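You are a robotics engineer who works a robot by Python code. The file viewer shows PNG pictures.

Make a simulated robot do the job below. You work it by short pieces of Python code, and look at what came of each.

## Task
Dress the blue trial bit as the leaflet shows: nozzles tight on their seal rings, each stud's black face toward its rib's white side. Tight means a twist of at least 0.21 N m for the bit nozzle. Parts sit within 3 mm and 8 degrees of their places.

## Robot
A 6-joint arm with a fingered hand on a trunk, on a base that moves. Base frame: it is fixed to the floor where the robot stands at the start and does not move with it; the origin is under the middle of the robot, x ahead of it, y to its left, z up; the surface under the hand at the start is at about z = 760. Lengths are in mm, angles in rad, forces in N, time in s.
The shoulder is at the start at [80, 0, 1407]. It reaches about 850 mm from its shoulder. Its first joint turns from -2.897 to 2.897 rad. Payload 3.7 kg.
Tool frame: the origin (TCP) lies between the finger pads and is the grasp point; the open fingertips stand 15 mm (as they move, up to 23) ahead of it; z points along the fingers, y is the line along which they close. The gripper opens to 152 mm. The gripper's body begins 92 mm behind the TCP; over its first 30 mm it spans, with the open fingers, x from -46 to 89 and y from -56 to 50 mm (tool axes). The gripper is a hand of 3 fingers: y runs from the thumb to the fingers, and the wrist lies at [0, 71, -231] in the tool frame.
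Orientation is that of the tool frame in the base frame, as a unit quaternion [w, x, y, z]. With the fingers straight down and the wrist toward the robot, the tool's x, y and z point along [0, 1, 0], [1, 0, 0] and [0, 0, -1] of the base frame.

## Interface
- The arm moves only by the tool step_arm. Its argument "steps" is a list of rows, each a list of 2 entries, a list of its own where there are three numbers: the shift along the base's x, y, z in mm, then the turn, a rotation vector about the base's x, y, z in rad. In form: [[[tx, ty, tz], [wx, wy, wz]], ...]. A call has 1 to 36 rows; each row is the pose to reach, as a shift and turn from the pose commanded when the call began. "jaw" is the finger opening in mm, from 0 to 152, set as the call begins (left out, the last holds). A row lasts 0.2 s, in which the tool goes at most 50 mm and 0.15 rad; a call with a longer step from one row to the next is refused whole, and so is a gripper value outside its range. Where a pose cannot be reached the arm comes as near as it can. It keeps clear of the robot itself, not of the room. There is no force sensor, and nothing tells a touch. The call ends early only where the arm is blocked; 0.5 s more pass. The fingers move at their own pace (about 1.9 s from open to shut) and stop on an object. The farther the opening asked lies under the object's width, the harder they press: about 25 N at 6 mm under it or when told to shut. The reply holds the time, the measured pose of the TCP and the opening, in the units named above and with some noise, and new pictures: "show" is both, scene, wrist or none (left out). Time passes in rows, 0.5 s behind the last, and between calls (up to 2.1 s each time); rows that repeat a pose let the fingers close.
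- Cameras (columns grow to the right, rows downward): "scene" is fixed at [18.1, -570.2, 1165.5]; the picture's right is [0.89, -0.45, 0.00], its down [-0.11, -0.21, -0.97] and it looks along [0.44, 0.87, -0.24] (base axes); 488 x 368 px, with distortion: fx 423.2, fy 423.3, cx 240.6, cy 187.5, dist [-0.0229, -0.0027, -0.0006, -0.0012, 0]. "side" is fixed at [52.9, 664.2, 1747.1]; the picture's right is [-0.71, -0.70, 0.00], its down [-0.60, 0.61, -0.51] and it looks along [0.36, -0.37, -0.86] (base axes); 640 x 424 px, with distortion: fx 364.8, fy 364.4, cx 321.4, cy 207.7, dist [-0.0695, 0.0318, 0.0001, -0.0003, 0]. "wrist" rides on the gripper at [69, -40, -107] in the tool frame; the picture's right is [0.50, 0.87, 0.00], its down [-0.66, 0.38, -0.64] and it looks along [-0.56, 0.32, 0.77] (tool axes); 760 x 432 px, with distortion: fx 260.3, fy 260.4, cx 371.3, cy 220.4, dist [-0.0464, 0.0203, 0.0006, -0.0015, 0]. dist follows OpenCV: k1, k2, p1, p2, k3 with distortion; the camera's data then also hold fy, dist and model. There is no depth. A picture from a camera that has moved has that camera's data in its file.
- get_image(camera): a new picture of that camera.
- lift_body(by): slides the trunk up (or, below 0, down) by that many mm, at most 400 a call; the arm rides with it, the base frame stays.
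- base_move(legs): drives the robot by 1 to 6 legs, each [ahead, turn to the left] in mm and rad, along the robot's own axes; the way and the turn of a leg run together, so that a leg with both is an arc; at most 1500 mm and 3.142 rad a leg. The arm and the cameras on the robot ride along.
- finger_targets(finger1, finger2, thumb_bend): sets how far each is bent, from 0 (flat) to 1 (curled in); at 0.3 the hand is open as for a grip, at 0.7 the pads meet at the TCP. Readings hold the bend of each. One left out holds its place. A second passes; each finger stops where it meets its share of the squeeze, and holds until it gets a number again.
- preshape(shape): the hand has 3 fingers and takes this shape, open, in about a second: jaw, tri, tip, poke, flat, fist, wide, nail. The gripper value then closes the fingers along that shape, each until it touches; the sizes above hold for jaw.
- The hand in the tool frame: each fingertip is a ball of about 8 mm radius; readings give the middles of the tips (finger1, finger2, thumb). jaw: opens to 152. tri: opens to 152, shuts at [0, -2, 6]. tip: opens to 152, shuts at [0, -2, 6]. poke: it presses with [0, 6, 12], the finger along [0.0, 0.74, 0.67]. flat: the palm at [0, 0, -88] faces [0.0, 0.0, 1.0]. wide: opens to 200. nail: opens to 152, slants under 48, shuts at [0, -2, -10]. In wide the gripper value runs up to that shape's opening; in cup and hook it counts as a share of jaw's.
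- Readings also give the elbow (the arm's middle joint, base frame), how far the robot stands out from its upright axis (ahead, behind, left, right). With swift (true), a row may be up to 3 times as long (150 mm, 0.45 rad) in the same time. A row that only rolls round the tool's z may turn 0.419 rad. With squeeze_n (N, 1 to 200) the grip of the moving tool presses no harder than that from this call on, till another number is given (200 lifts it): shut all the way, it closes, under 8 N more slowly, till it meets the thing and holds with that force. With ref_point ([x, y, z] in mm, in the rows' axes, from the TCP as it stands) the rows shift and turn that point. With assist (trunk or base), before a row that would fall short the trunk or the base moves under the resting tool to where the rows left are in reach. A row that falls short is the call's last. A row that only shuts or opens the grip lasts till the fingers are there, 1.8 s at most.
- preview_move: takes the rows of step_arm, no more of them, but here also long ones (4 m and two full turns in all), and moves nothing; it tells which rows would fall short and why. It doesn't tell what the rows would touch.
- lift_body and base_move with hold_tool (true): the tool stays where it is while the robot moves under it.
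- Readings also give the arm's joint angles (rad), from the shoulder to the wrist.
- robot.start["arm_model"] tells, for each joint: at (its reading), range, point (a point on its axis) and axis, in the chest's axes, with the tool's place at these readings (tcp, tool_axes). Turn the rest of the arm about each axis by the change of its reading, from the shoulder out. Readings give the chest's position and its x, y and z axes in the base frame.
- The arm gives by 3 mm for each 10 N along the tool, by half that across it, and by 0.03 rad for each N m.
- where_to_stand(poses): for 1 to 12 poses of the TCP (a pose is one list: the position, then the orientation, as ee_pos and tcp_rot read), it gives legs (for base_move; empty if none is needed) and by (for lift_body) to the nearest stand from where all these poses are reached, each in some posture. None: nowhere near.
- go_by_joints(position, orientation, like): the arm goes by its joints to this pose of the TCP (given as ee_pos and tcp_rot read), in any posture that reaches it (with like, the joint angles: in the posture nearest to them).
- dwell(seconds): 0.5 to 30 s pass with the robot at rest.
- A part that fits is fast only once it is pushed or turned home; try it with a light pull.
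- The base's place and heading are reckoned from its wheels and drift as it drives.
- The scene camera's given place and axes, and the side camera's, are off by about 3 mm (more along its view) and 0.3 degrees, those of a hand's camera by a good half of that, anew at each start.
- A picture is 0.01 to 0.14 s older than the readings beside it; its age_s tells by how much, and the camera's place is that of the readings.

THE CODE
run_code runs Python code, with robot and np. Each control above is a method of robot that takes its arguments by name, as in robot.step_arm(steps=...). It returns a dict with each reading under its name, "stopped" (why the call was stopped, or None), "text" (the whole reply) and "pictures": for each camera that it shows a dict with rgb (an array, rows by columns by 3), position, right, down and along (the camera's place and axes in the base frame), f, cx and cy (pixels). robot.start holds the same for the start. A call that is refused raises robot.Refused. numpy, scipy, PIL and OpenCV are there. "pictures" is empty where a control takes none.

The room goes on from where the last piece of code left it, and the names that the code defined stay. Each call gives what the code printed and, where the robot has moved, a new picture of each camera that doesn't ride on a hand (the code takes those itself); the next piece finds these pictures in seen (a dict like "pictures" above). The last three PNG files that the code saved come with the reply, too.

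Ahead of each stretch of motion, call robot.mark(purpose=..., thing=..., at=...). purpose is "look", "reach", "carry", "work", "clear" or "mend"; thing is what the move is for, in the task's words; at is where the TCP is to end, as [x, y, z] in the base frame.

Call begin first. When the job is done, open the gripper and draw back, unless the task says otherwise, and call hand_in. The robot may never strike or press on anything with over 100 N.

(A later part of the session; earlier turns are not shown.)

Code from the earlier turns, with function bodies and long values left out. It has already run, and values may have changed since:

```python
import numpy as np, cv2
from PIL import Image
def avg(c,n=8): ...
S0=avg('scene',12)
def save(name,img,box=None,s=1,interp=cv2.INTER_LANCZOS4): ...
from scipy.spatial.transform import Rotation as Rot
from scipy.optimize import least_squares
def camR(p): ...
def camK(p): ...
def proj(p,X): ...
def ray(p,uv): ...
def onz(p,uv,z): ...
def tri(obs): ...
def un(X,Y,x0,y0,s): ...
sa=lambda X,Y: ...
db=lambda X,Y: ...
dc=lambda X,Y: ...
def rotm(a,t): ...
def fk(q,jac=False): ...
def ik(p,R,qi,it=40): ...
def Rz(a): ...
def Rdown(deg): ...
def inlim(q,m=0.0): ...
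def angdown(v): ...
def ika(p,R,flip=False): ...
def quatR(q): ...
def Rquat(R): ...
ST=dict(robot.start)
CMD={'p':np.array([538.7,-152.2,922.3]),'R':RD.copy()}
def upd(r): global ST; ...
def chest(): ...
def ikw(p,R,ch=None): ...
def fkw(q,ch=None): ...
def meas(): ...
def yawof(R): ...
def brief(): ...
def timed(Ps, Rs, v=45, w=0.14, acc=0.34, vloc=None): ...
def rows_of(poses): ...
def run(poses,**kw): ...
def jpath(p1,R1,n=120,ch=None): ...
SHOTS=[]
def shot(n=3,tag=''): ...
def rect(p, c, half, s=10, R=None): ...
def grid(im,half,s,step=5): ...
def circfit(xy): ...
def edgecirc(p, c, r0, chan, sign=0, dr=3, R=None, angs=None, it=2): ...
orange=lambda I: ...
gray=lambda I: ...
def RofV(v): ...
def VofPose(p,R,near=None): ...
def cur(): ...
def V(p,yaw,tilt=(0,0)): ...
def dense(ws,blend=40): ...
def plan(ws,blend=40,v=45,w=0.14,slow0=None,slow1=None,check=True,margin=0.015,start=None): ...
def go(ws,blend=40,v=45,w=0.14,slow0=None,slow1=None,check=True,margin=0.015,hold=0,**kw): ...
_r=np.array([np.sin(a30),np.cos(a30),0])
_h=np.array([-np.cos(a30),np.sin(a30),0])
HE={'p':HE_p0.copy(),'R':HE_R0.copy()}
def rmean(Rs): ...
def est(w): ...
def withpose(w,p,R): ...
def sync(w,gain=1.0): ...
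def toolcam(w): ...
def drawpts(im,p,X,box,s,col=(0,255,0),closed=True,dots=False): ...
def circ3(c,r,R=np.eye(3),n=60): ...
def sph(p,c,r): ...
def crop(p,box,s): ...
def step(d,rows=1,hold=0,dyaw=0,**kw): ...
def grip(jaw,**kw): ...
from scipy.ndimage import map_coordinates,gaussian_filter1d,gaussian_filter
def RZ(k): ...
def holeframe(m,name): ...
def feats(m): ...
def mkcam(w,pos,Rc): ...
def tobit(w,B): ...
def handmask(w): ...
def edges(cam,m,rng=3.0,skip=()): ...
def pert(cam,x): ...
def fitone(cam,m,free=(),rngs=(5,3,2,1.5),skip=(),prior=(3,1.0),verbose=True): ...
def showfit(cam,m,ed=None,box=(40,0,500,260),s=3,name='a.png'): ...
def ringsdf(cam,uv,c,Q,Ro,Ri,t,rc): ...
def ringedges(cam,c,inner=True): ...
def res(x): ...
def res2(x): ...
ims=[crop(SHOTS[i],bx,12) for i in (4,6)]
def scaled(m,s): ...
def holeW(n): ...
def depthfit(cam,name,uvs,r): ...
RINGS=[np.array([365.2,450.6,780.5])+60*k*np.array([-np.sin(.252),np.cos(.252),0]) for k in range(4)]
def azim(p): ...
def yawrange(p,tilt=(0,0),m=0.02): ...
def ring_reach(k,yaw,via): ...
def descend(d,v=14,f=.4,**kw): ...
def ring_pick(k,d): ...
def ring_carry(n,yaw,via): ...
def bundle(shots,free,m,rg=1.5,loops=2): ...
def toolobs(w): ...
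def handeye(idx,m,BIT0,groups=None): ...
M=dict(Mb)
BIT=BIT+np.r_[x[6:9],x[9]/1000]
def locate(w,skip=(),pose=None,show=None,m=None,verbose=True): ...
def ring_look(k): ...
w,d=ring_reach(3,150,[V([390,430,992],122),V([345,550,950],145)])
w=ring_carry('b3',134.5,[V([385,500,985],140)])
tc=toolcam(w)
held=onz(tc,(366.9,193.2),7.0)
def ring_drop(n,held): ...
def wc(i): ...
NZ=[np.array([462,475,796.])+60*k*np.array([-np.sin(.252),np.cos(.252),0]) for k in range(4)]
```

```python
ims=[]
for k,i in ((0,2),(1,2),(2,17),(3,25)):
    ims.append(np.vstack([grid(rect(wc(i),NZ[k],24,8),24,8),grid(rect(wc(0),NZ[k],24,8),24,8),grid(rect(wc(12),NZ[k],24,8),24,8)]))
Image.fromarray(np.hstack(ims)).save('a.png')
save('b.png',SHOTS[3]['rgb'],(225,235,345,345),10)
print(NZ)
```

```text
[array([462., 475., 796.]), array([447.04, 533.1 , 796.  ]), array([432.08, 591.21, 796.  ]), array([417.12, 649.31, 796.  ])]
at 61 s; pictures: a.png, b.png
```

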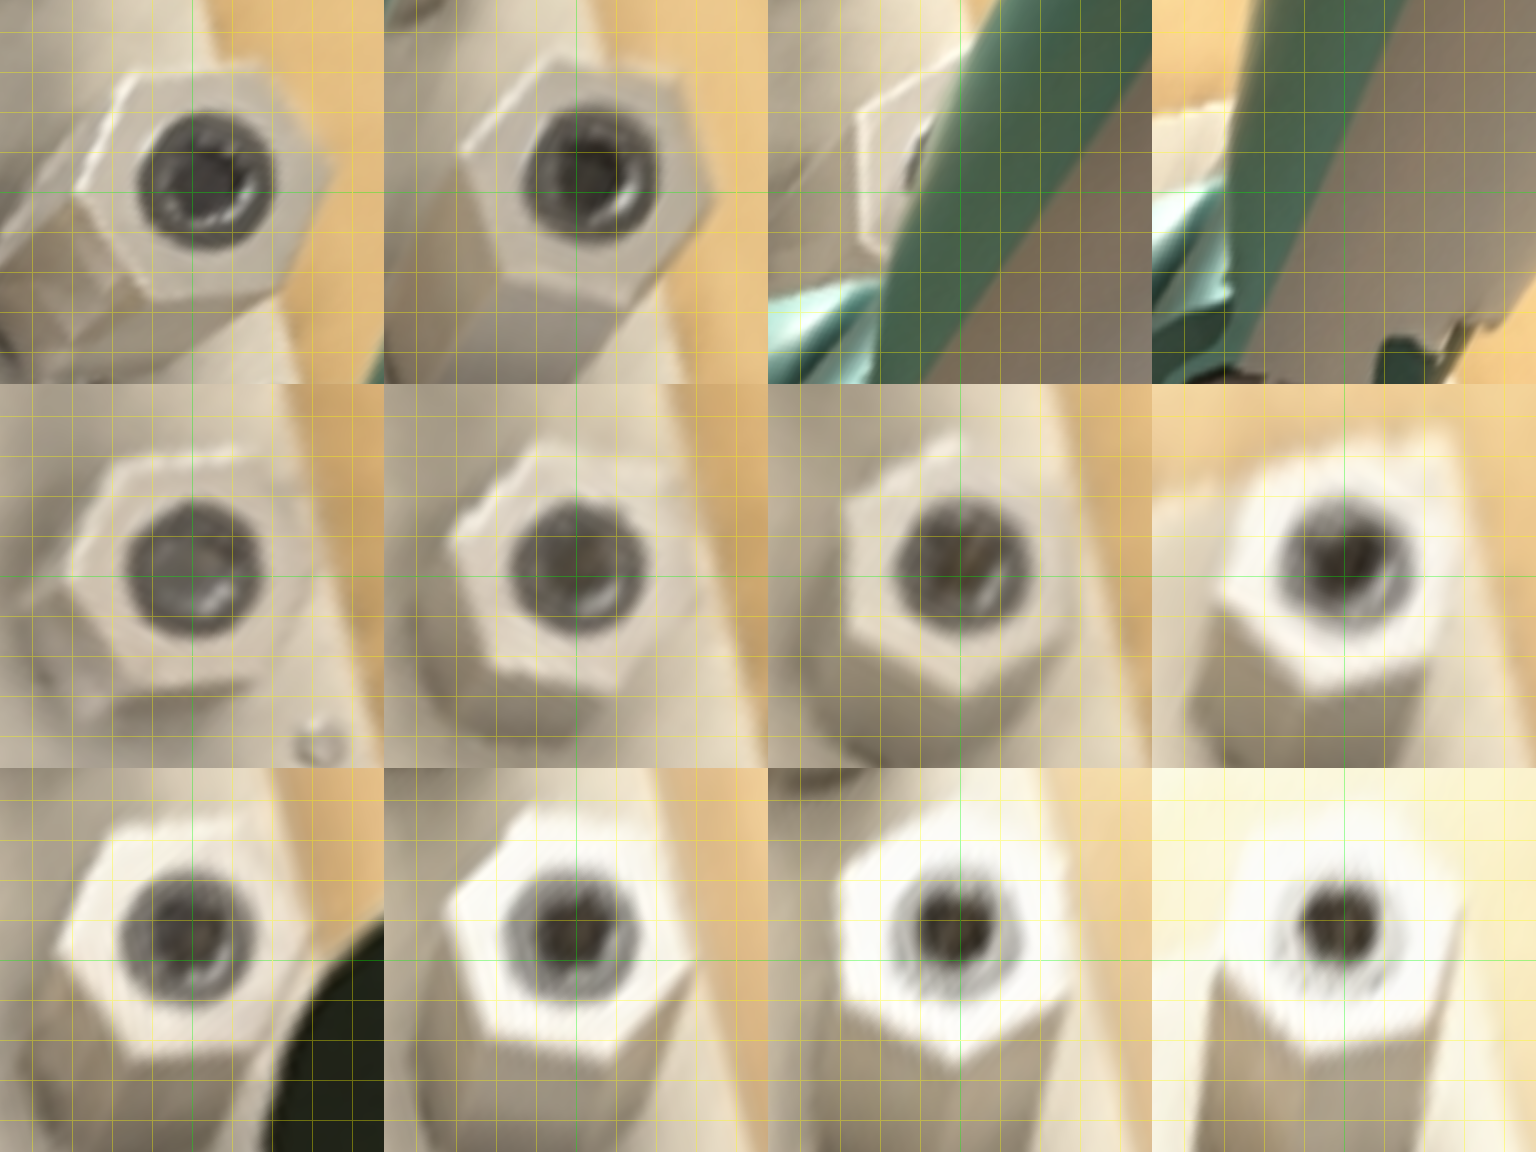

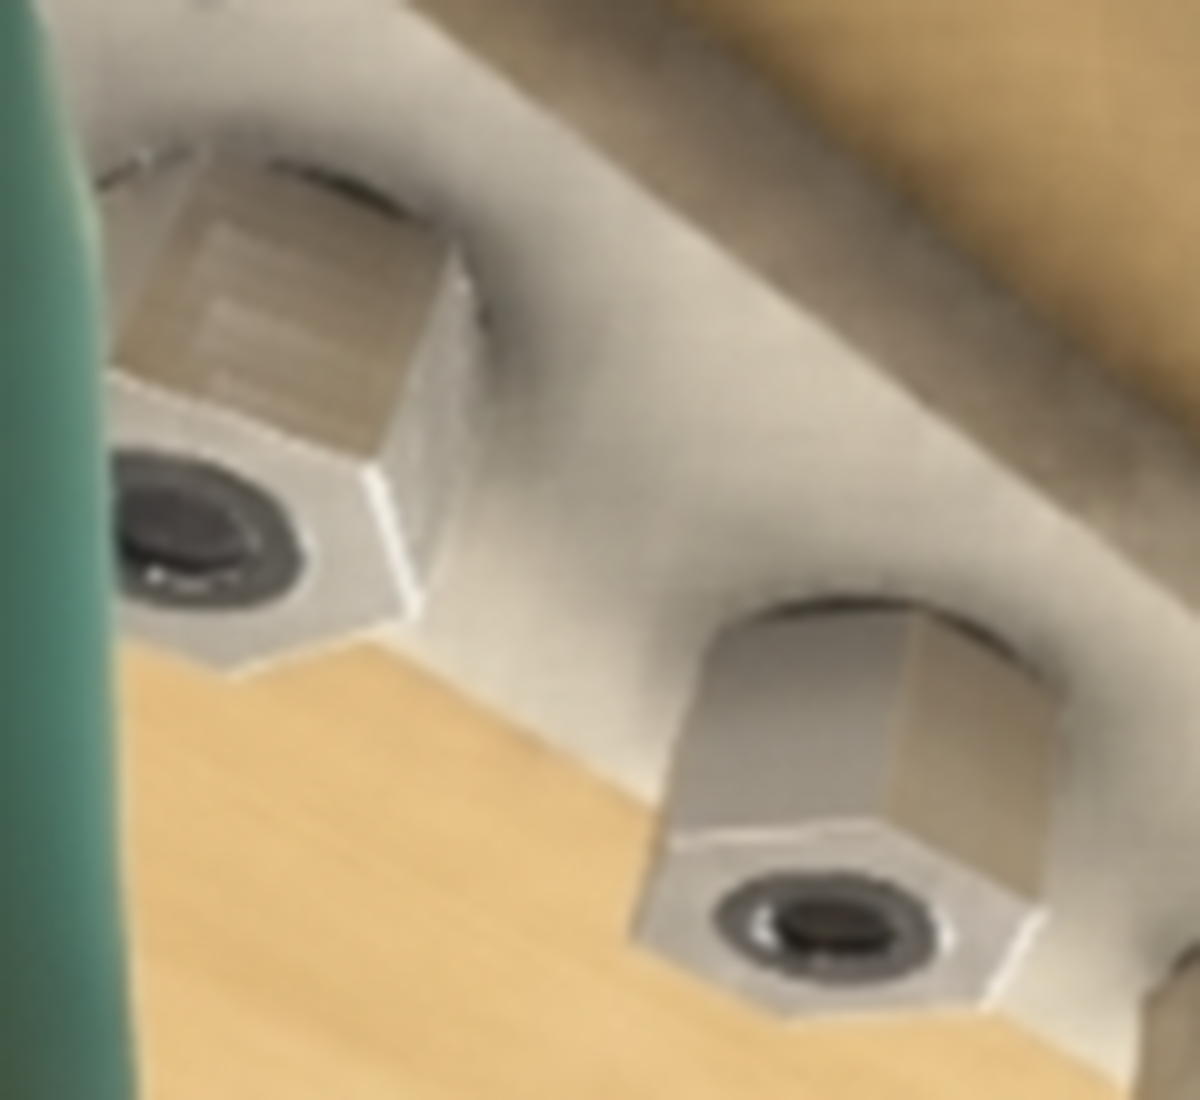

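```python
sc=lambda X,Y: un(X,Y,215,140,14)
off=np.mean([sc(*uv)-proj(S0,holeW(n)[0]) for n,uv in (('b1',(350,724)),('b2',(998,735)),('i2',(672,617)),('m2',(672,656)))],0); print(off,[sc(*uv)-proj(S0,holeW(n)[0]) for n,uv in (('b1',(350,724)),('b2',(998,735)),('i2',(672,617)),('m2',(672,656)))])
pt,Rt=locate(SHOTS[6]); print('tcp px',(proj(S0,pt+Rt@[0,0,5.2])+off-[215,140]+.5)*14)
f=Rt@np.array([.866,.5,0]); nrm=np.cross(f,Rt[:,2])
for uv in [(352,410),(340,445),(320,468),(295,478),(260,468),(225,437),(198,403),(222,335),(180,320),(265,335),(320,365),(130,155),(85,140)]:
    d=ray(S0,sc(*uv)-off); X=S0['position']+d*((pt-S0['position'])@nrm)/(d@nrm); print(uv,'r %.1f z %.1f'%((X-pt)@f,(X-pt)@Rt[:,2]))
Sn=avg('scene',8); pt,Rt=SHOTS[30]['loc']; bx=(255,140,320,195); im=crop(Sn,bx,18); S1=dict(Sn); S1['cx']+=off[0]; S1['cy']+=off[1]
for t in SHOTS[30]['st']['fingertips']: drawpts(im,S1,sph(S1,pt+Rt@t,8),bx,18)
Image.fromarray(im).save('a.png')
for k,i in ((0,2),(1,2),(0,3),(1,3),(1,10),(2,17),(2,10)):
    try: print(k,i,edgecirc(wc(i),NZ[k]+[0,1.5,1],8.6,gray,1,dr=3,it=3))
    except Exception as e: print(k,i,'no')
c3=wc(3); tp=onz(c3,un(888,820,225,235,10),797); 
for z in (775,776,777,778): print(z,onz(c3,un(918,608,225,235,10),z)-tp)
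```

```text
[0.97 1.34] [array([0.67, 1.35]), array([1.46, 1.43]), array([0.78, 1.26]), array([0.98, 1.31])]
fit n 449 mad 0.098 inl 0.93 vs readings [ 0.07  0.84 -0.34] [-0.5  1.5 -0.8]
tcp px [422.91 419.21]
(352, 410) r 12.6 z 3.2
(340, 445) r 14.8 z 9.4
(320, 468) r 18.3 z 13.4
(295, 478) r 22.8 z 15.0
(260, 468) r 29.1 z 13.0
(225, 437) r 35.3 z 7.2
(198, 403) r 40.0 z 1.0
(222, 335) r 35.7 z -10.9
(180, 320) r 43.1 z -13.8
(265, 335) r 28.1 z -10.6
(320, 365) r 18.4 z -5.0
(130, 155) r 51.7 z -42.8
(85, 140) r 59.6 z -45.6
0 2 (array([462.92, 475.45, 797.  ]), np.float64(8.547565384624082), np.float64(0.0987557375313326))
1 2 (array([448.15, 533.9 , 797.  ]), np.float64(8.550558500786586), np.float64(0.09385311051938139))
0 3 (array([462.89, 476.03, 797.  ]), np.float64(8.576949864614063), np.float64(0.13633989900615262))
1 3 (array([447.88, 534.19, 797.  ]), np.float64(8.583212884314566), np.float64(0.14815163631130268))
1 10 (array([447.92, 533.67, 797.  ]), np.float64(9.153931973546891), np.float64(0.13191647153656572))
2 17 (array([433.43, 591.78, 797.  ]), np.float64(9.045822313898821), np.float64(0.25771363830694405))
2 10 (array([432.53, 592.19, 797.  ]), np.float64(8.460376747226643), np.float64(0.10050826691462245))
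775 [  4.36   5.51 -22.  ]
776 [  3.52   4.23 -21.  ]
777 [  2.67   2.95 -20.  ]
778 [  1.82   1.68 -19.  ]
at 61 s; pictures: a.png
```

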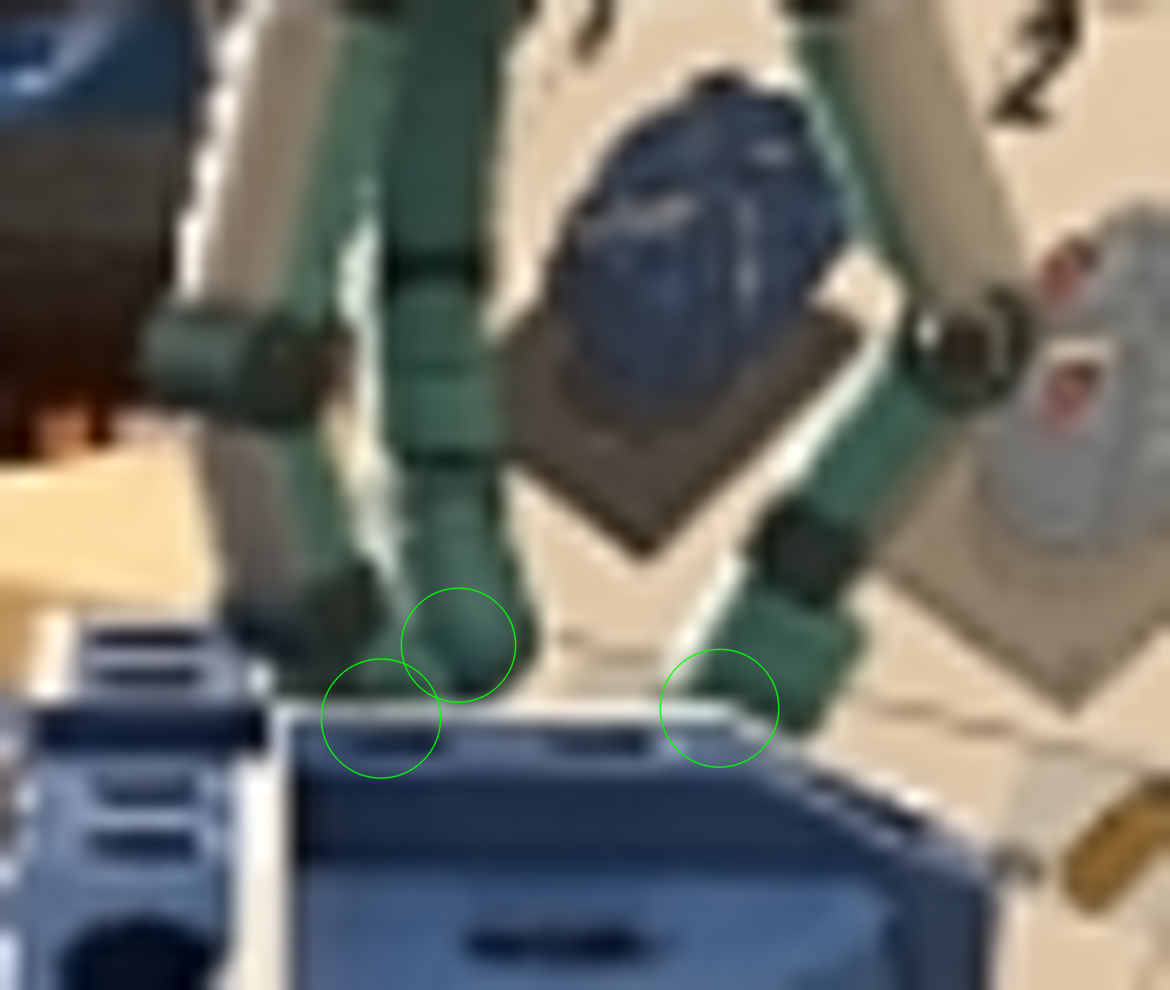

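```python
NZ=[np.array([463.0,475.7,797.])+60*k*np.array([-np.sin(.254),np.cos(.254),0]) for k in range(4)]
def hexphi(cam,c,R=None,af=28.0):
    R=np.eye(3) if R is None else R; I=cv2.GaussianBlur(cam['rgb'].astype(np.float32),(0,0),0.6); hm=cam['mask'] if 'mask' in cam else handmask(cam)
    ph=np.arange(0,60,.5); out=[]; t=np.linspace(-6,6,13)
    for f in ph:
        a=np.radians(f+30+60*np.arange(6)); n=np.cos(a)[:,None]*R[:,0]+np.sin(a)[:,None]*R[:,1]; tt=np.cross(R[:,2],n)
        def smp(r):
            uv=proj(cam,c+r*n[:,None]+t[None,:,None]*tt[:,None]); v=np.stack([map_coordinates(I[...,k],[uv[...,1],uv[...,0]],order=1,mode='nearest') for k in range(3)],-1)
            ui=np.clip(np.round(uv).astype(int),0,[759,431]); return v,hm[ui[...,1],ui[...,0]]
        best=0
        for r in (af/2-.5,af/2-.2,af/2+.1):
            v1,m1=smp(r-.45); v2,m2=smp(r+.45); g=np.sqrt(np.linalg.norm(v1-v2,axis=-1)); ok=~(m1|m2)
            best=max(best,g[ok].mean() if ok.any() else 0)
        out.append(best)
    out=gaussian_filter1d(np.array(out),2,mode='wrap'); return ph[out.argmax()],round(float(out.max()/np.median(out)),2)   # azimuth of a corner
def noz_look(k):
    w=shot(2,'noz%d'%k); p,R=est(w); ww=withpose(w,p,R); c,r,e=edgecirc(ww,NZ[k],8.55,gray,1,dr=3,it=3)
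    d=c-(p+R@[0,0.5,0.6]); print('nozzle',c,round(r,2),round(e,2),'phi',hexphi(ww,c),'d',d); return w,d
def noz_reach(k,yaw,via,jaw=None):
    g=NZ[k]; robot.mark(purpose='reach',thing='bit nozzle',at=[float(x) for x in g+[0,0,1]])
    c=cur(); kw={} if jaw is None else {'jaw':jaw}
    go([V([c[0],c[1],1000],c[3])]+via+[V([g[0],g[1],890],yaw),V(g+[0,0,26],yaw)],blend=[25]+[60]*len(via)+[50],**kw)
    return noz_look(k)
for k in range(4): print(azim(NZ[k]),yawrange(NZ[k]),yawrange(NZ[k]+[0,0,200]),hexphi(wc(0),NZ[k]),hexphi(wc(12),NZ[k]+[-1,1,0]))
w,d=noz_reach(0,153,[V([475,450,1000],148)])
save('a.png',w['rgb'],(270,100,470,270),6)
```

```text
(np.float64(9.62005662978365), np.float64(358.1833809581522)) [[-180, -176], [-166, -40], [60, 184], [194, 320]] [[-180, -180], [-162, -84], [104, 180], [198, 276]] (np.float64(9.0), 1.07) (np.float64(5.5), 1.06)
(np.float64(19.230822503982953), np.float64(358.0491943915334)) [[-180, -166], [-156, -30], [68, 194], [204, 330]] [[-180, -170], [-152, -74], [112, 190], [208, 286]] (np.float64(49.0), 1.13) (np.float64(44.5), 1.06)
(np.float64(28.5870959101741), np.float64(367.83571987266185)) [[-180, -156], [-146, -32], [90, 204], [214, 328]] [[-180, -160], [-142, -64], [120, 200], [218, 296]] (np.float64(30.5), 1.11) (np.float64(31.5), 1.07)
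(np.float64(37.24256999901377), np.float64(386.7906514176016)) [[-180, -148], [-138, -40], [116, 212], [222, 320]] [[-180, -152], [-134, -52], [126, 208], [226, 308]] (np.float64(14.0), 1.04) (np.float64(10.0), 1.03)
t 63.6 p [460.5 477.4 821.6] yaw 153.2 z [-0.001, -0.003, -1.0] d [-2.5  1.7 -1.4] w 38.9 q [1.005, 0.052, 0.0, 1.319, -0.6, -0.93, -2.105] stop None chest [89.7, 338.5, 1477.0]
shot 31 noz0
nozzle [462.63 476.61 797.  ] 8.63 0.05 phi (np.float64(3.5), 1.34) d [  2.28  -1.87 -23.93]
at 64 s; pictures: scene, side, a.png
```

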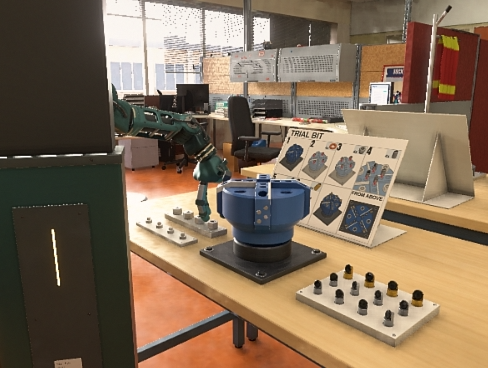

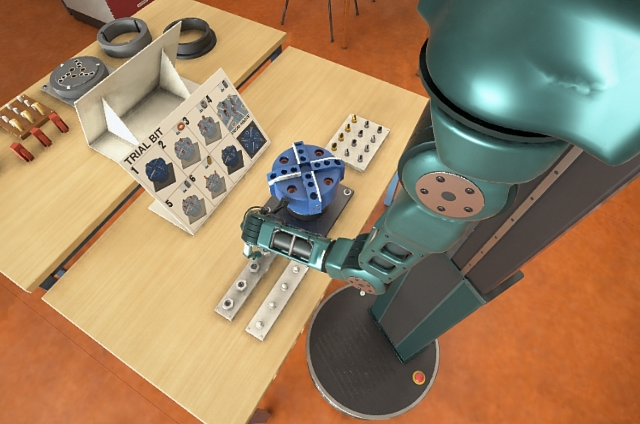

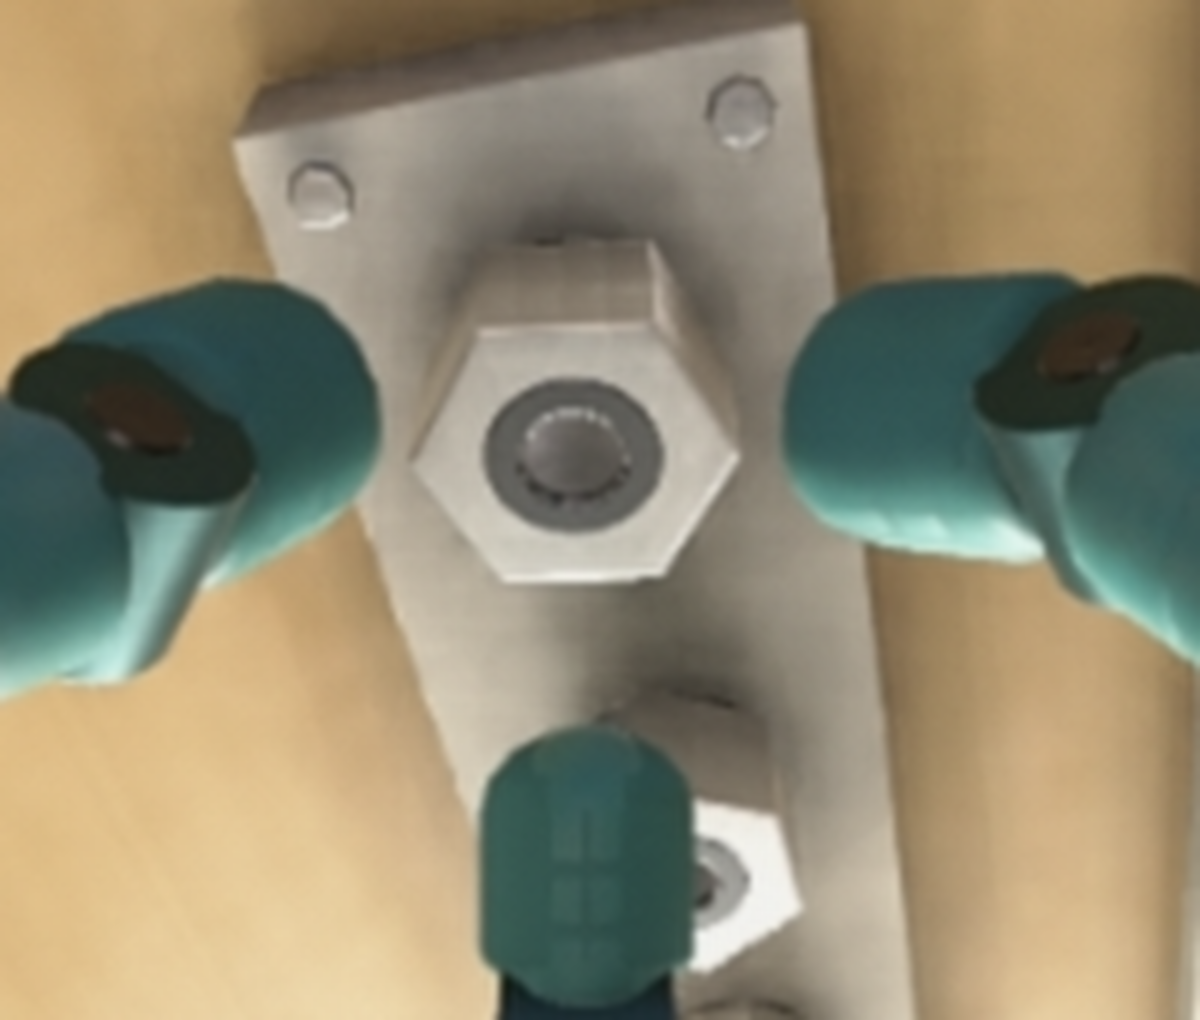

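```python
descend(d*[.7,.7,1]); w,d=noz_look(0)
ww=withpose(w,*est(w)); 
save('a.png',w['rgb'],(300,130,440,260),8)
```

```text
t 64.6 p [465.6 474.5 799.5] yaw 153.2 z [-0.002, -0.001, -1.0] d [1.   0.11 0.43] w 38.9 q [1.019, 0.087, 0.0, 1.185, -0.642, -0.841, -2.044] stop None chest [89.9, 338.7, 1477.0]
shot 32 noz0
nozzle [463.11 476.55 797.  ] 8.61 0.05 phi (np.float64(5.0), 1.31) d [-1.22  1.21 -1.89]
at 65 s; pictures: scene, side, a.png
```

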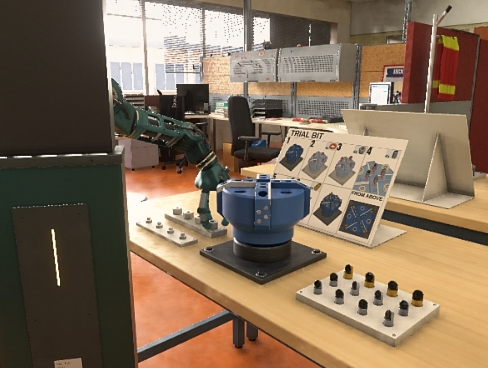

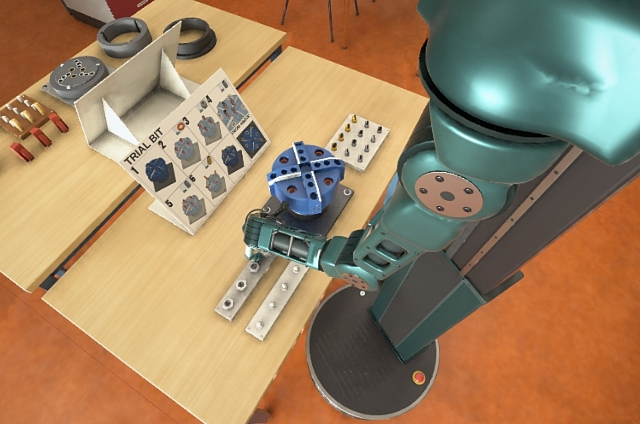

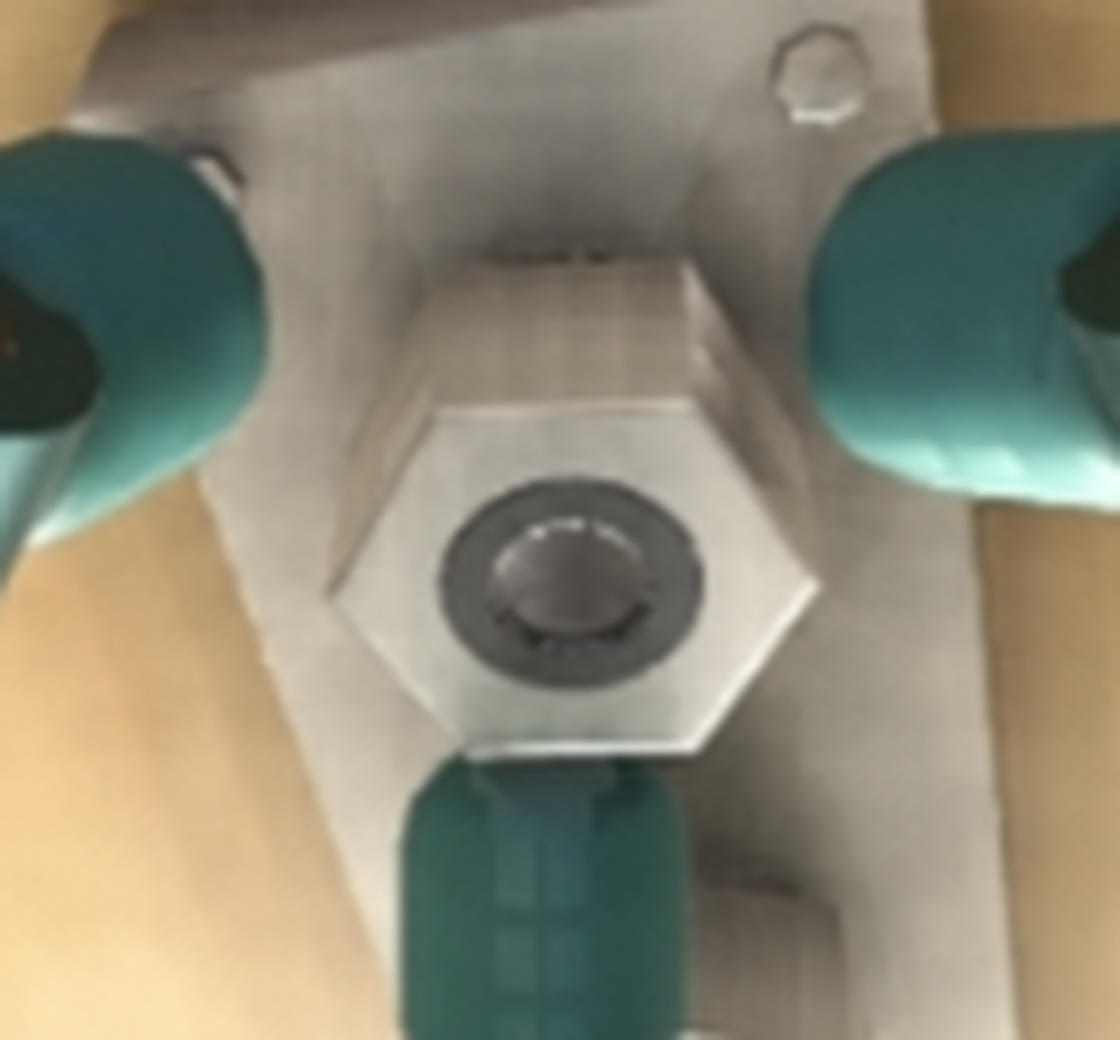

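```python
grip(0,squeeze_n=15)
w=shot(2,'noz0 gripped'); save('c.png',w['rgb'],(300,130,440,260),8)
b=holeW('b3')[0]; robot.mark(purpose='carry',thing='bit nozzle',at=[float(x) for x in b+[0,0,25]])
c=cur(); go([V([c[0],c[1],1010],152),V([b[0],b[1],1010],152),V(b+[0,0,46],152)],blend=[70,25],slow0=(14,10))
w=shot(3,'noz0 over b3'); pt,Rt=locate(w); print(pt,Rt[:,2].round(4).tolist(),ST['fingertips'])
save('a.png',w['rgb'],(300,130,440,260),8)
Sn=avg('scene',8); save('b.png',Sn['rgb'],(255,135,320,195),16)
```

```text
t 66.1 p [463.7 473.4 798.8] yaw 153.2 z [-0.001, -0.003, -1.0] d [-0.9  -0.99 -0.27] w 23.2 q [1.018, 0.089, 0.0, 1.182, -0.644, -0.84, -2.04] stop None chest [89.8, 338.7, 1477.0]
tips [[18.3, 9.9, 5.9], [-19.3, 10.6, 6.3], [-0.3, -16.6, 6.2]] [0.64, 0.63, 0.65]
shot 33 noz0 gripped
t 69.6 p [574.7 288.1 981.8] yaw 152.3 z [-0.001, -0.005, -1.0] d [ 1.19 -0.84 -0.1 ] w 22.9 q [1.545, 0.356, 0.0, 1.51, -0.182, -1.189, -2.878] stop None chest [90.0, 338.4, 1477.0]
shot 34 noz0 over b3
fit n 484 mad 0.102 inl 0.92 vs readings [-1.5   0.87 -0.6 ] [1.1 1.  0.1]
[573.2  290.07 981.38] [-0.0015, -0.0032, -1.0] [[17.2, 10.0, 5.9], [-19.3, 10.6, 6.3], [0.5, -16.9, 6.5]]
at 70 s; pictures: scene, side, c.png, a.png, b.png
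```

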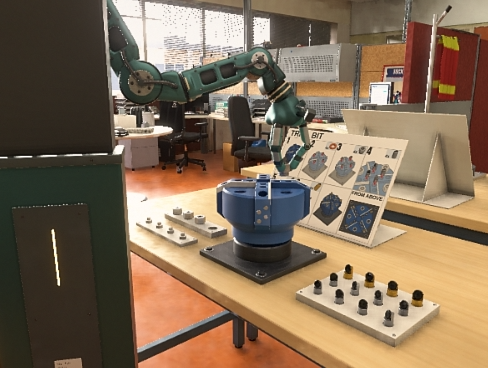

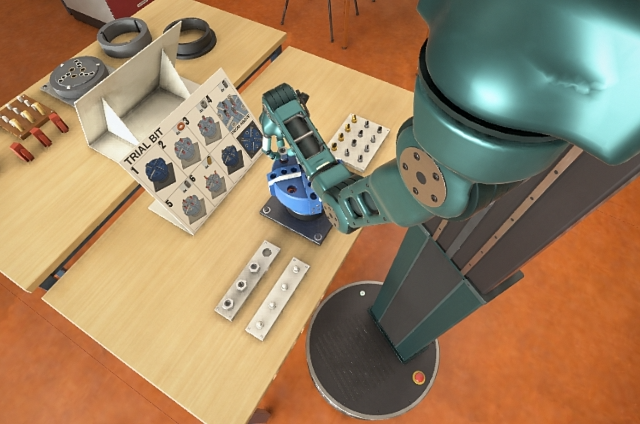

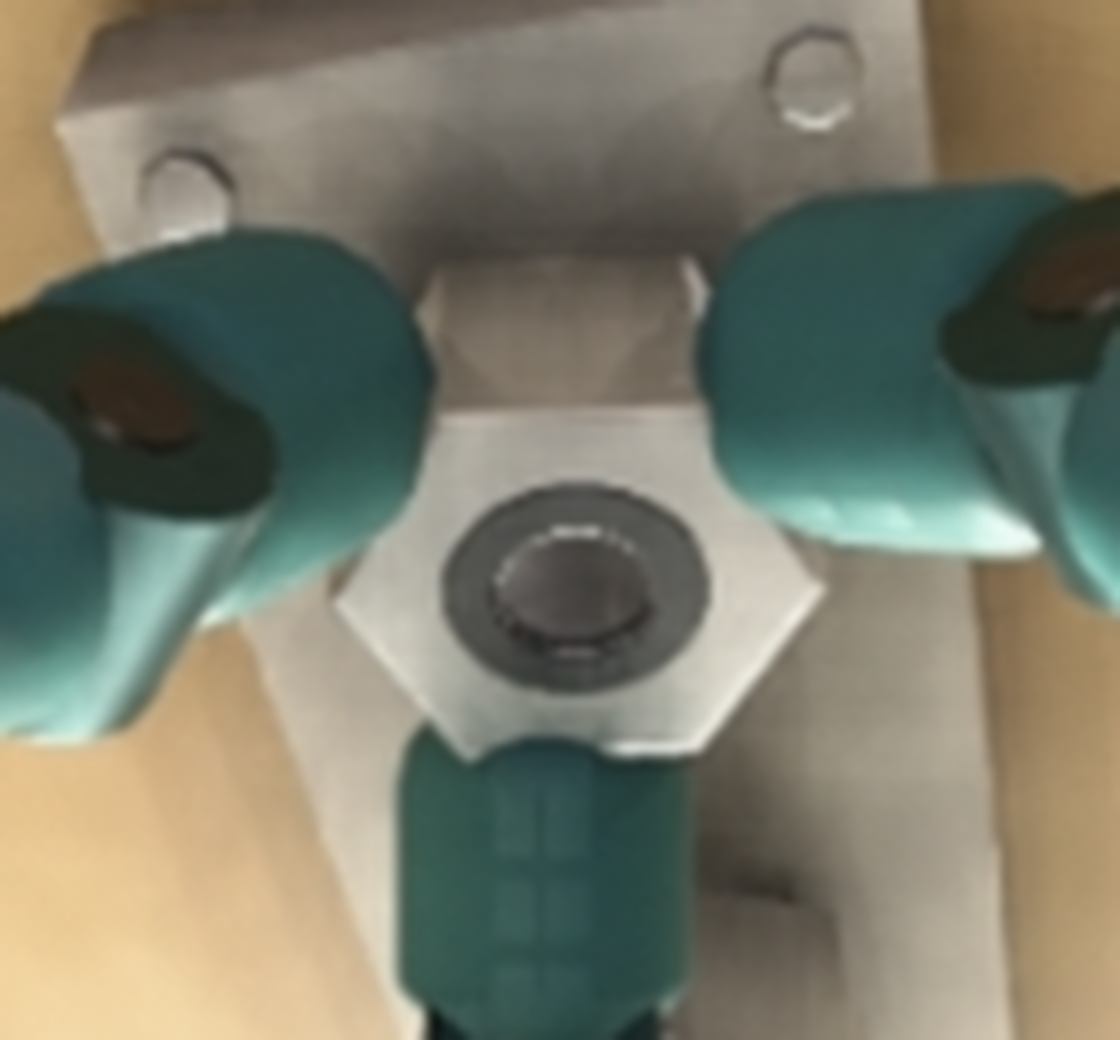

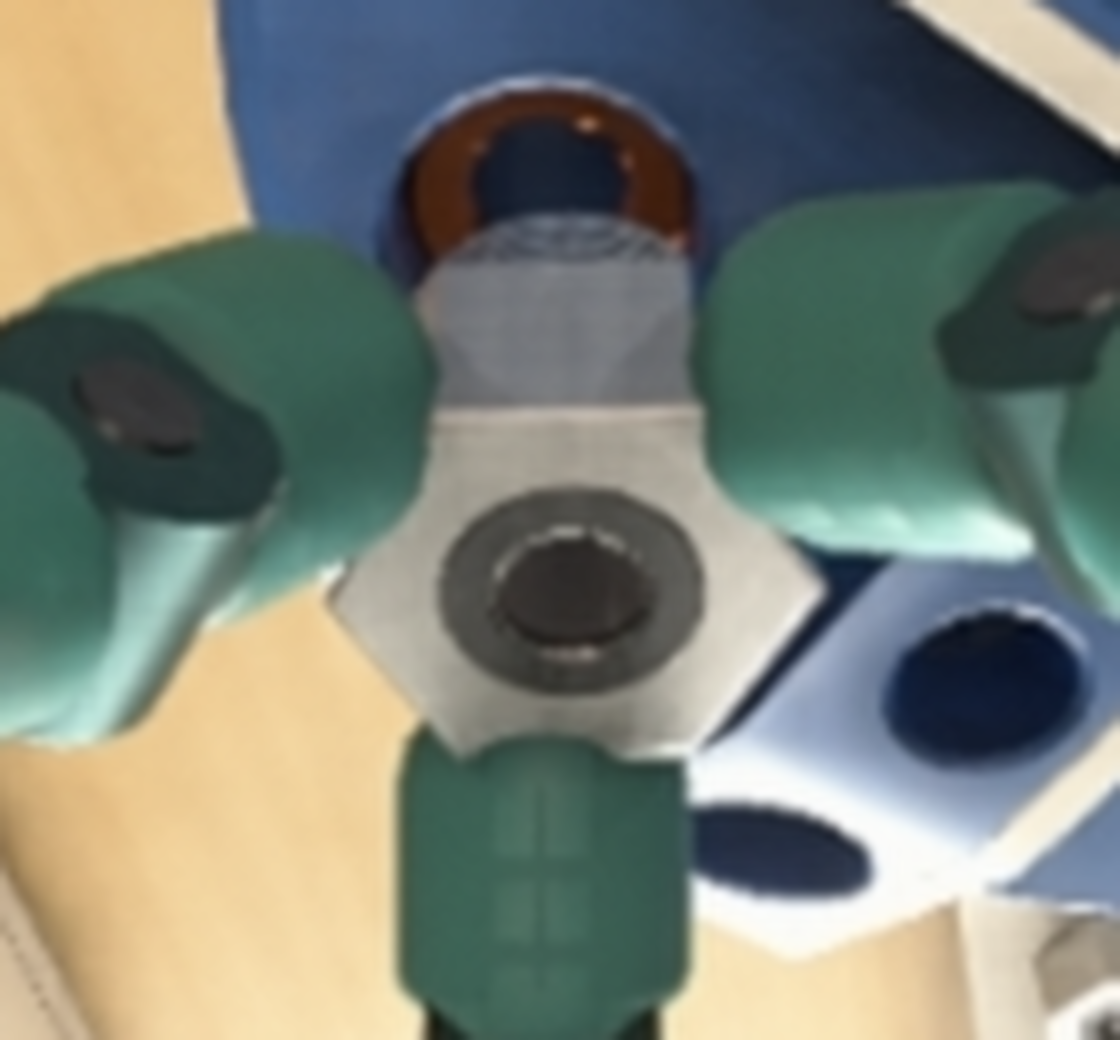

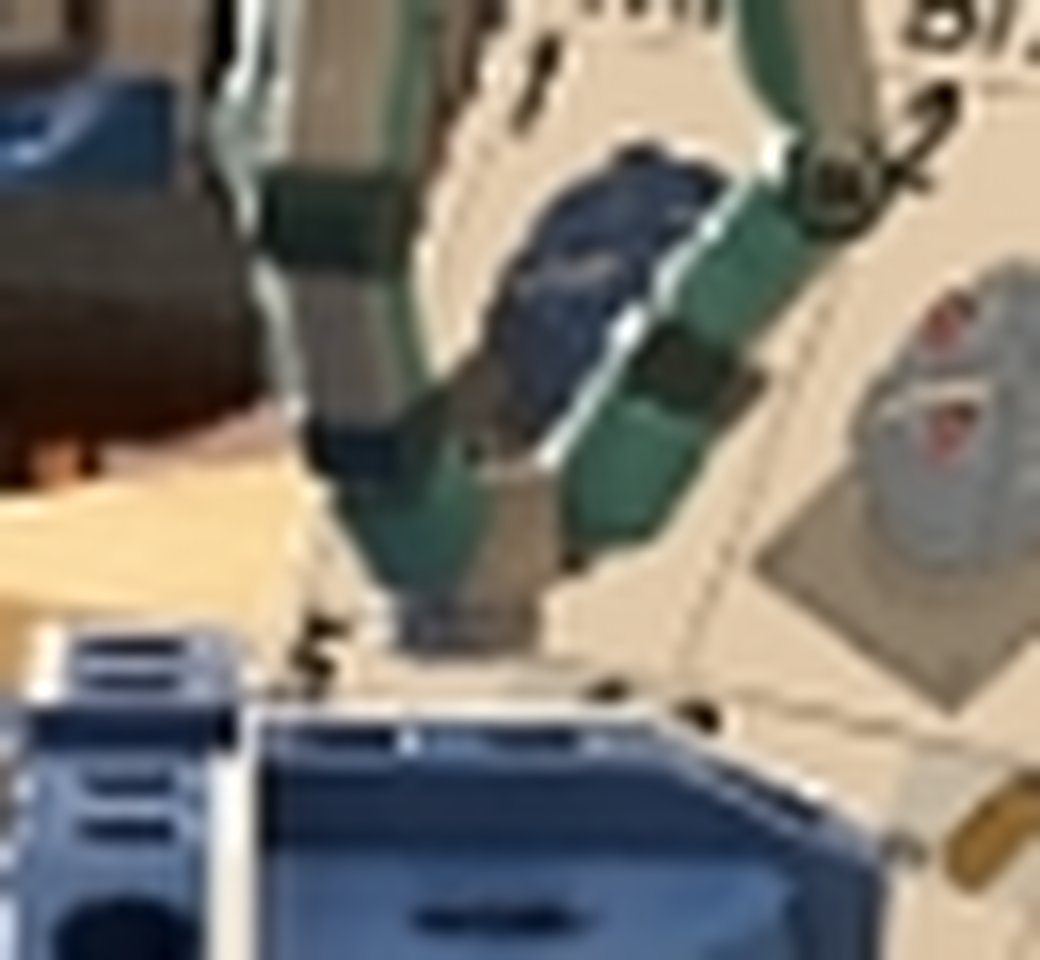

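```python
def findedges(cam,X,T,rng,usemask=True,minc=4):
    uv=proj(cam,X); t=proj(cam,X+.1*T)-uv; t/=np.linalg.norm(t,axis=1,keepdims=True); n=np.c_[-t[:,1],t[:,0]]
    if 'mask' not in cam: cam['mask']=handmask(cam)
    ui=np.clip(np.round(uv).astype(int),0,[759,431]); ok=(uv[:,0]>4)&(uv[:,0]<755)&(uv[:,1]>4)&(uv[:,1]<427)
    if usemask: ok&=~cam['mask'][ui[:,1],ui[:,0]]
    s=np.arange(-rng-1,rng+1.01,0.1); S=uv[:,None]+s[None,:,None]*n[:,None]; I=cam['rgb'].astype(np.float32)
    pr=np.stack([map_coordinates(I[...,c],[S[...,1],S[...,0]],order=3,mode='nearest') for c in range(3)],-1)
    g=np.linalg.norm(gaussian_filter1d(pr,4,axis=1,order=1,mode='nearest'),axis=-1)*10/np.sqrt(3); g[:,:10]=0; g[:,-10:]=0
    j=g.argmax(1); ok&=(j>10)&(j<len(s)-11)&(g.max(1)>minc); idx=np.where(ok)[0]
    return idx,uv[idx]+s[j[idx]][:,None]*n[idx],n[idx]
def fitmodel(cam,fn,x0,sig,rngs=(2.5,1.5,1.2),**kw):
    x0=np.array(x0,float); x=x0.copy(); sig=np.array(sig,float)
    for rg in rngs:
        X,T,ok=fn(x); idx,pt,n=findedges(cam,X,T,rg,**kw); k=ok[idx]; idx,pt,n=idx[k],pt[k],n[k]
        r=least_squares(lambda y:np.r_[((proj(cam,fn(x0+y*sig)[0][idx])-pt)*n).sum(1),.25*y],(x-x0)/sig,loss='cauchy',f_scale=.35); x=x0+r.x*sig
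    return x,(idx,pt,n,r.fun[:len(idx)])
NM={'af':28.0,'H':17.0,'rd':8.55,'Ls':10.,'Rs':12.0}
def nozpts(cam,c,Q,nm,shank=False):
    X=[];T=[];ok=[]; ez=Q[:,2]; v=cam['position']-c
    a=np.linspace(0,2*np.pi,48,endpoint=False); d=np.cos(a)[:,None]*Q[:,0]+np.sin(a)[:,None]*Q[:,1]
    X.append(c+nm['rd']*d); T.append(np.cross(ez,d)); ok+=[True]*48
    t=np.linspace(-6.5,6.5,10)[:,None]
    for k in range(6):
        b=np.radians(30+60*k); n=np.cos(b)*Q[:,0]+np.sin(b)*Q[:,1]; tt=np.cross(ez,n); fac=(v@n-14)/np.linalg.norm(v)
        X.append(c+nm['af']/2*n+t*tt-.25*ez); T.append(np.tile(tt,(10,1))); ok+=[True]*10
        X.append(c+nm['af']/2*n+t*tt-nm['H']*ez); T.append(np.tile(tt,(10,1))); ok+=[fac>.12]*10
        b=np.radians(60*k); n=np.cos(b)*Q[:,0]+np.sin(b)*Q[:,1]; zz=np.linspace(2,nm['H']-2,8)[:,None]
        X.append(c+(nm['af']/np.sqrt(3)-.1)*n-zz*ez); T.append(np.tile(ez,(8,1))); ok+=[(v@n)/np.linalg.norm(v)>-.1]*8
    X.append(c+nm['Rs']*d-(nm['H']+nm['Ls'])*ez); T.append(np.cross(ez,d)); ok+=list(((d@v)/np.hypot(v@Q[:,0],v@Q[:,1])>.8)&shank)
    return np.vstack(X),np.vstack(T),np.array(ok)
def nozQ(x,up=1): return Rot.from_rotvec([x[4],x[5],0]).as_matrix()@(np.diag([1,up,up])@Rz(np.radians(x[3])))
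def shownoz(cam,X,ok,ed,bx=(325,145,415,240),s=11,name='a.png'):
    im=crop(cam,bx,s); drawpts(im,cam,X[ok],bx,s,dots=True)
    for u,e in zip((ed[1]-bx[:2]+.5)*s-.5,ed[3]): cv2.circle(im,(int(round(u[0])),int(round(u[1]))),2,(255,0,0) if abs(e)>.6 else (255,255,0),-1)
    if name: Image.fromarray(im).save(name)
    return im
for i in (31,32):
    cam=wc(i); fn=lambda x:nozpts(cam,x[:3],nozQ(x),dict(NM,af=x[6],H=x[7],rd=x[8]))
    x,ed=fitmodel(cam,fn,[463,476.5,797,4,0,0,28,17,8.55],[2,2,.01,5,1e-4,1e-4,1,2,.5]); print(x,np.median(np.abs(ed[3])))
X,T,ok=fn(x); shownoz(cam,X,ok,ed); NM.update(af=x[6],H=x[7],rd=x[8])
tc=toolcam(SHOTS[34]); fn=lambda x:nozpts(tc,x[:3],nozQ(x,-1),dict(NM,Ls=x[6]),True)
x,ed=fitmodel(tc,fn,[0,2,2,0,0,0,10],[2,2,2,10,.04,.04,2]); print(x[:4],x[4:6].round(4).tolist(),x[6],np.median(np.abs(ed[3])))
X,T,ok=fn(x); shownoz(tc,X,ok,ed,name='b.png')
```

```text
[462.58 476.7  797.     5.18   0.     0.    28.1   18.37   8.65] 0.17878532393101798
[463.04 476.64 797.     5.53  -0.     0.    28.28  17.82   8.62] 0.19977504363645804
[0.31 1.68 0.3  0.57] [0.0279, 0.0163] 10.9458301578194 0.11696867875268001
at 70 s; pictures: a.png, b.png
```

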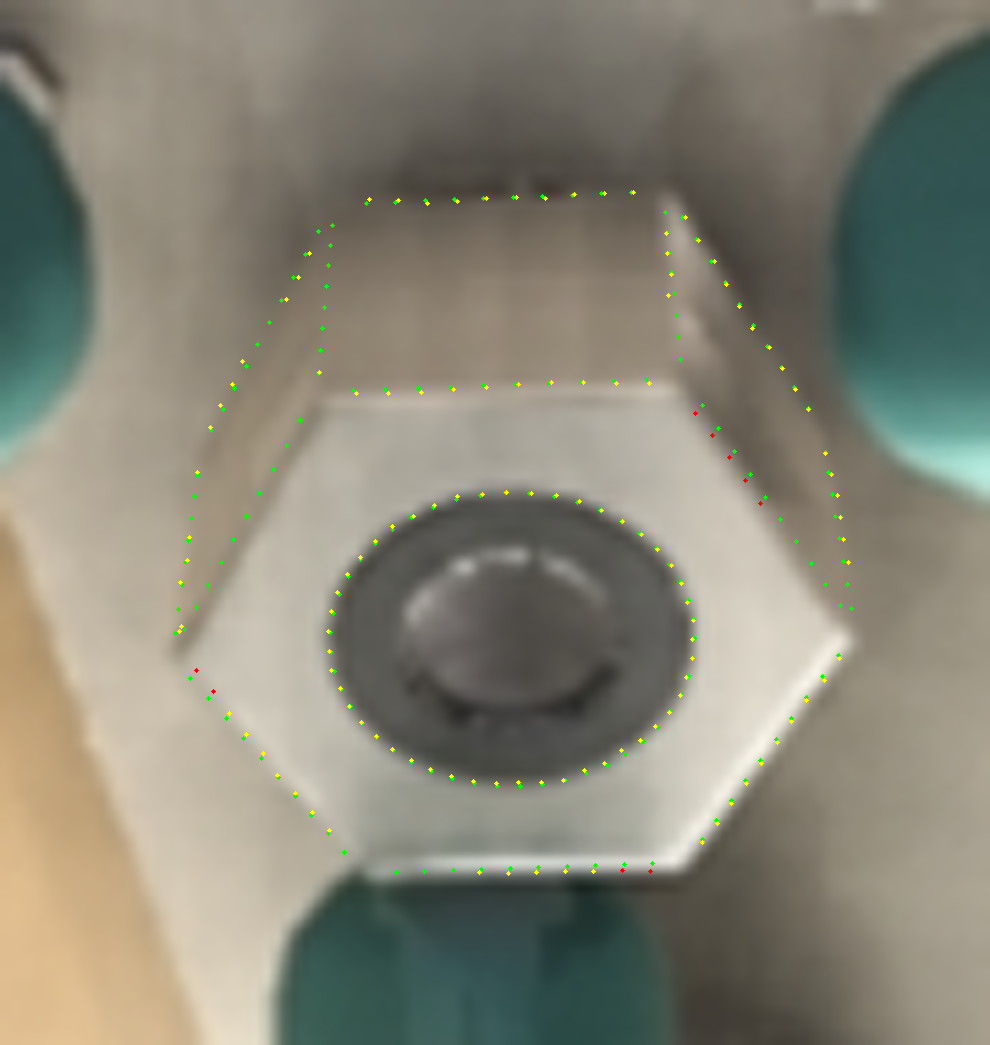

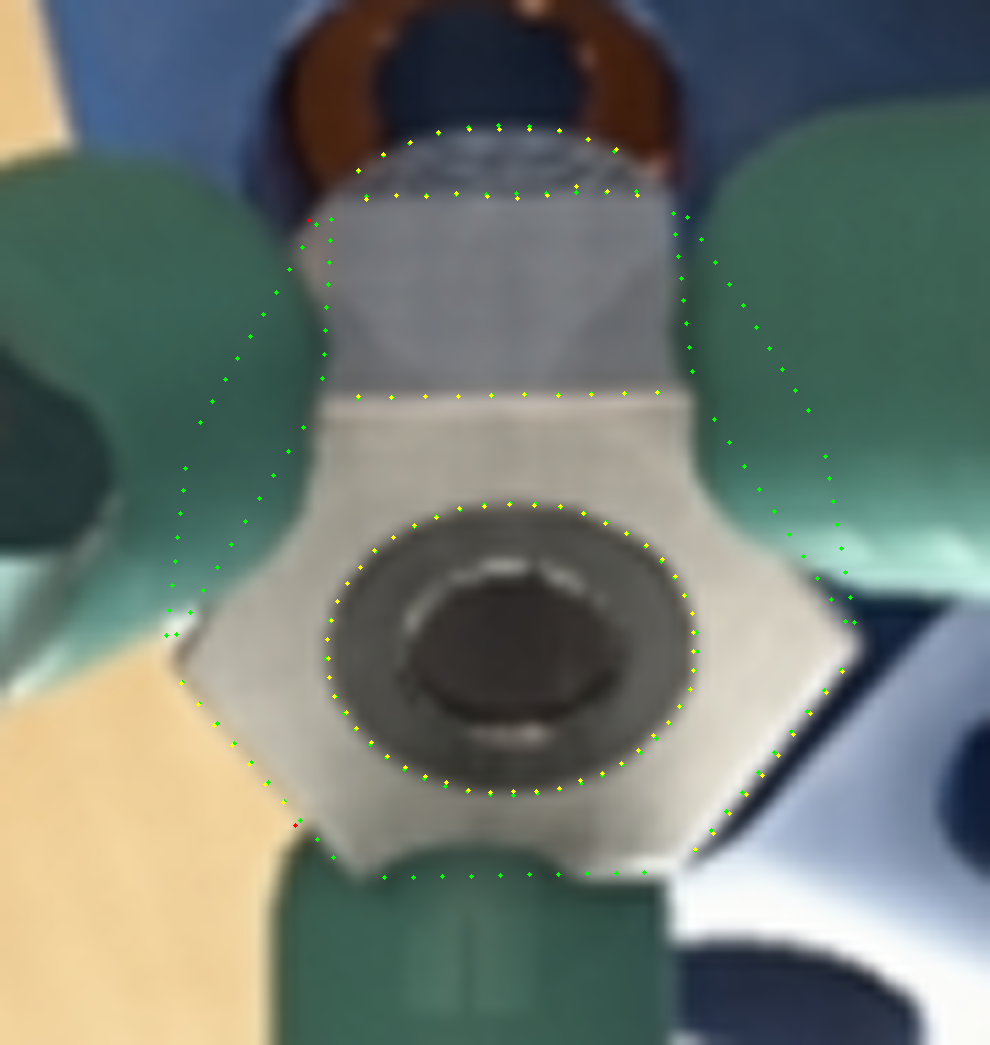

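```python
NM.update(af=28.3,H=18.0,rd=8.62,Ls=11.0)
def noz_held(w,z0,zs=0.4,x0=None,show=None):
    tc=toolcam(w); c0=onz(tc,(371,203),z0) if x0 is None else x0[:3]
    if x0 is None: c0=edgecirc(tc,c0,8.6,gray,1,dr=4,it=3)[0]
    fn=lambda x:nozpts(tc,x[:3],nozQ(x,-1),NM,True)
    x,ed=fitmodel(tc,fn,np.r_[c0,0,0,0] if x0 is None else x0,[2,2,zs,10,.04,.04])
    print('held',x[:4],x[4:6].round(3).tolist(),'mad %.2f'%np.median(np.abs(ed[3])),len(ed[0]))
    if show: X,T,ok=fn(x); shownoz(tc,X,ok,ed,name=show)
    return x
def moveto_rel(pt,Rt,pg,Rg):
    # V of the command that takes the seen pose (pt,Rt) to (pg,Rg)
    return VofPose(CMD['p']+(pg-pt),Rg@Rt.T@CMD['R'],cur()[3])
def align(a,b):
    ax=np.cross(a,b); s=np.linalg.norm(ax); return np.eye(3) if s<1e-9 else rotm(ax/s,np.arctan2(s,a@b))
w=SHOTS[34]; hx=noz_held(w,2.2,.15); pt,Rt=w['loc']
axis=nozQ(hx,-1)[:,2]; tip=hx[:3]-29*axis; print('axis',Rt@axis,'tip',pt+Rt@tip-b)
Rg=align(Rt@axis,np.array([0,0,1.]))@Rt; pg=b+[0,0,3.0]-Rg@tip; print(pg-pt)
g=moveto_rel(pt,Rt,pg,Rg); m=g.copy(); m[2]+=5
go([m,g],blend=3,v=8)
w=shot(3,'noz0 mouth'); pt,Rt=locate(w); hx=noz_held(w,2.2,.15,hx,'a.png'); axis=nozQ(hx,-1)[:,2]; tip=hx[:3]-29*axis; print('axis',Rt@axis,'tip',pt+Rt@tip-b)
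```

```text
held [0.15 1.77 0.56 0.73] [0.026, 0.013] mad 0.16 96
axis [-0.02  0.03  1.  ] tip [-1.51  1.05 15.93]
[  1.96  -1.84 -12.96]
t 70.9 p [575.7 286.2 967.8] yaw 152.2 z [-0.016, 0.018, -1.0] d [ 0.23 -0.89 -1.14] w 23.4 q [1.56, 0.368, 0.0, 1.445, -0.157, -1.154, -2.883] stop None chest [90.0, 338.5, 1477.0]
shot 35 noz0 mouth
fit n 439 mad 0.103 inl 0.94 vs readings [-1.85  1.36 -0.03] [ 1.2 -0.2 -0.2]
held [0.12 1.71 0.48 1.28] [0.007, 0.02] mad 0.13 95
axis [0.02 0.   1.  ] tip [-2.08  0.1   2.36]
at 71 s; pictures: scene, side, a.png
```

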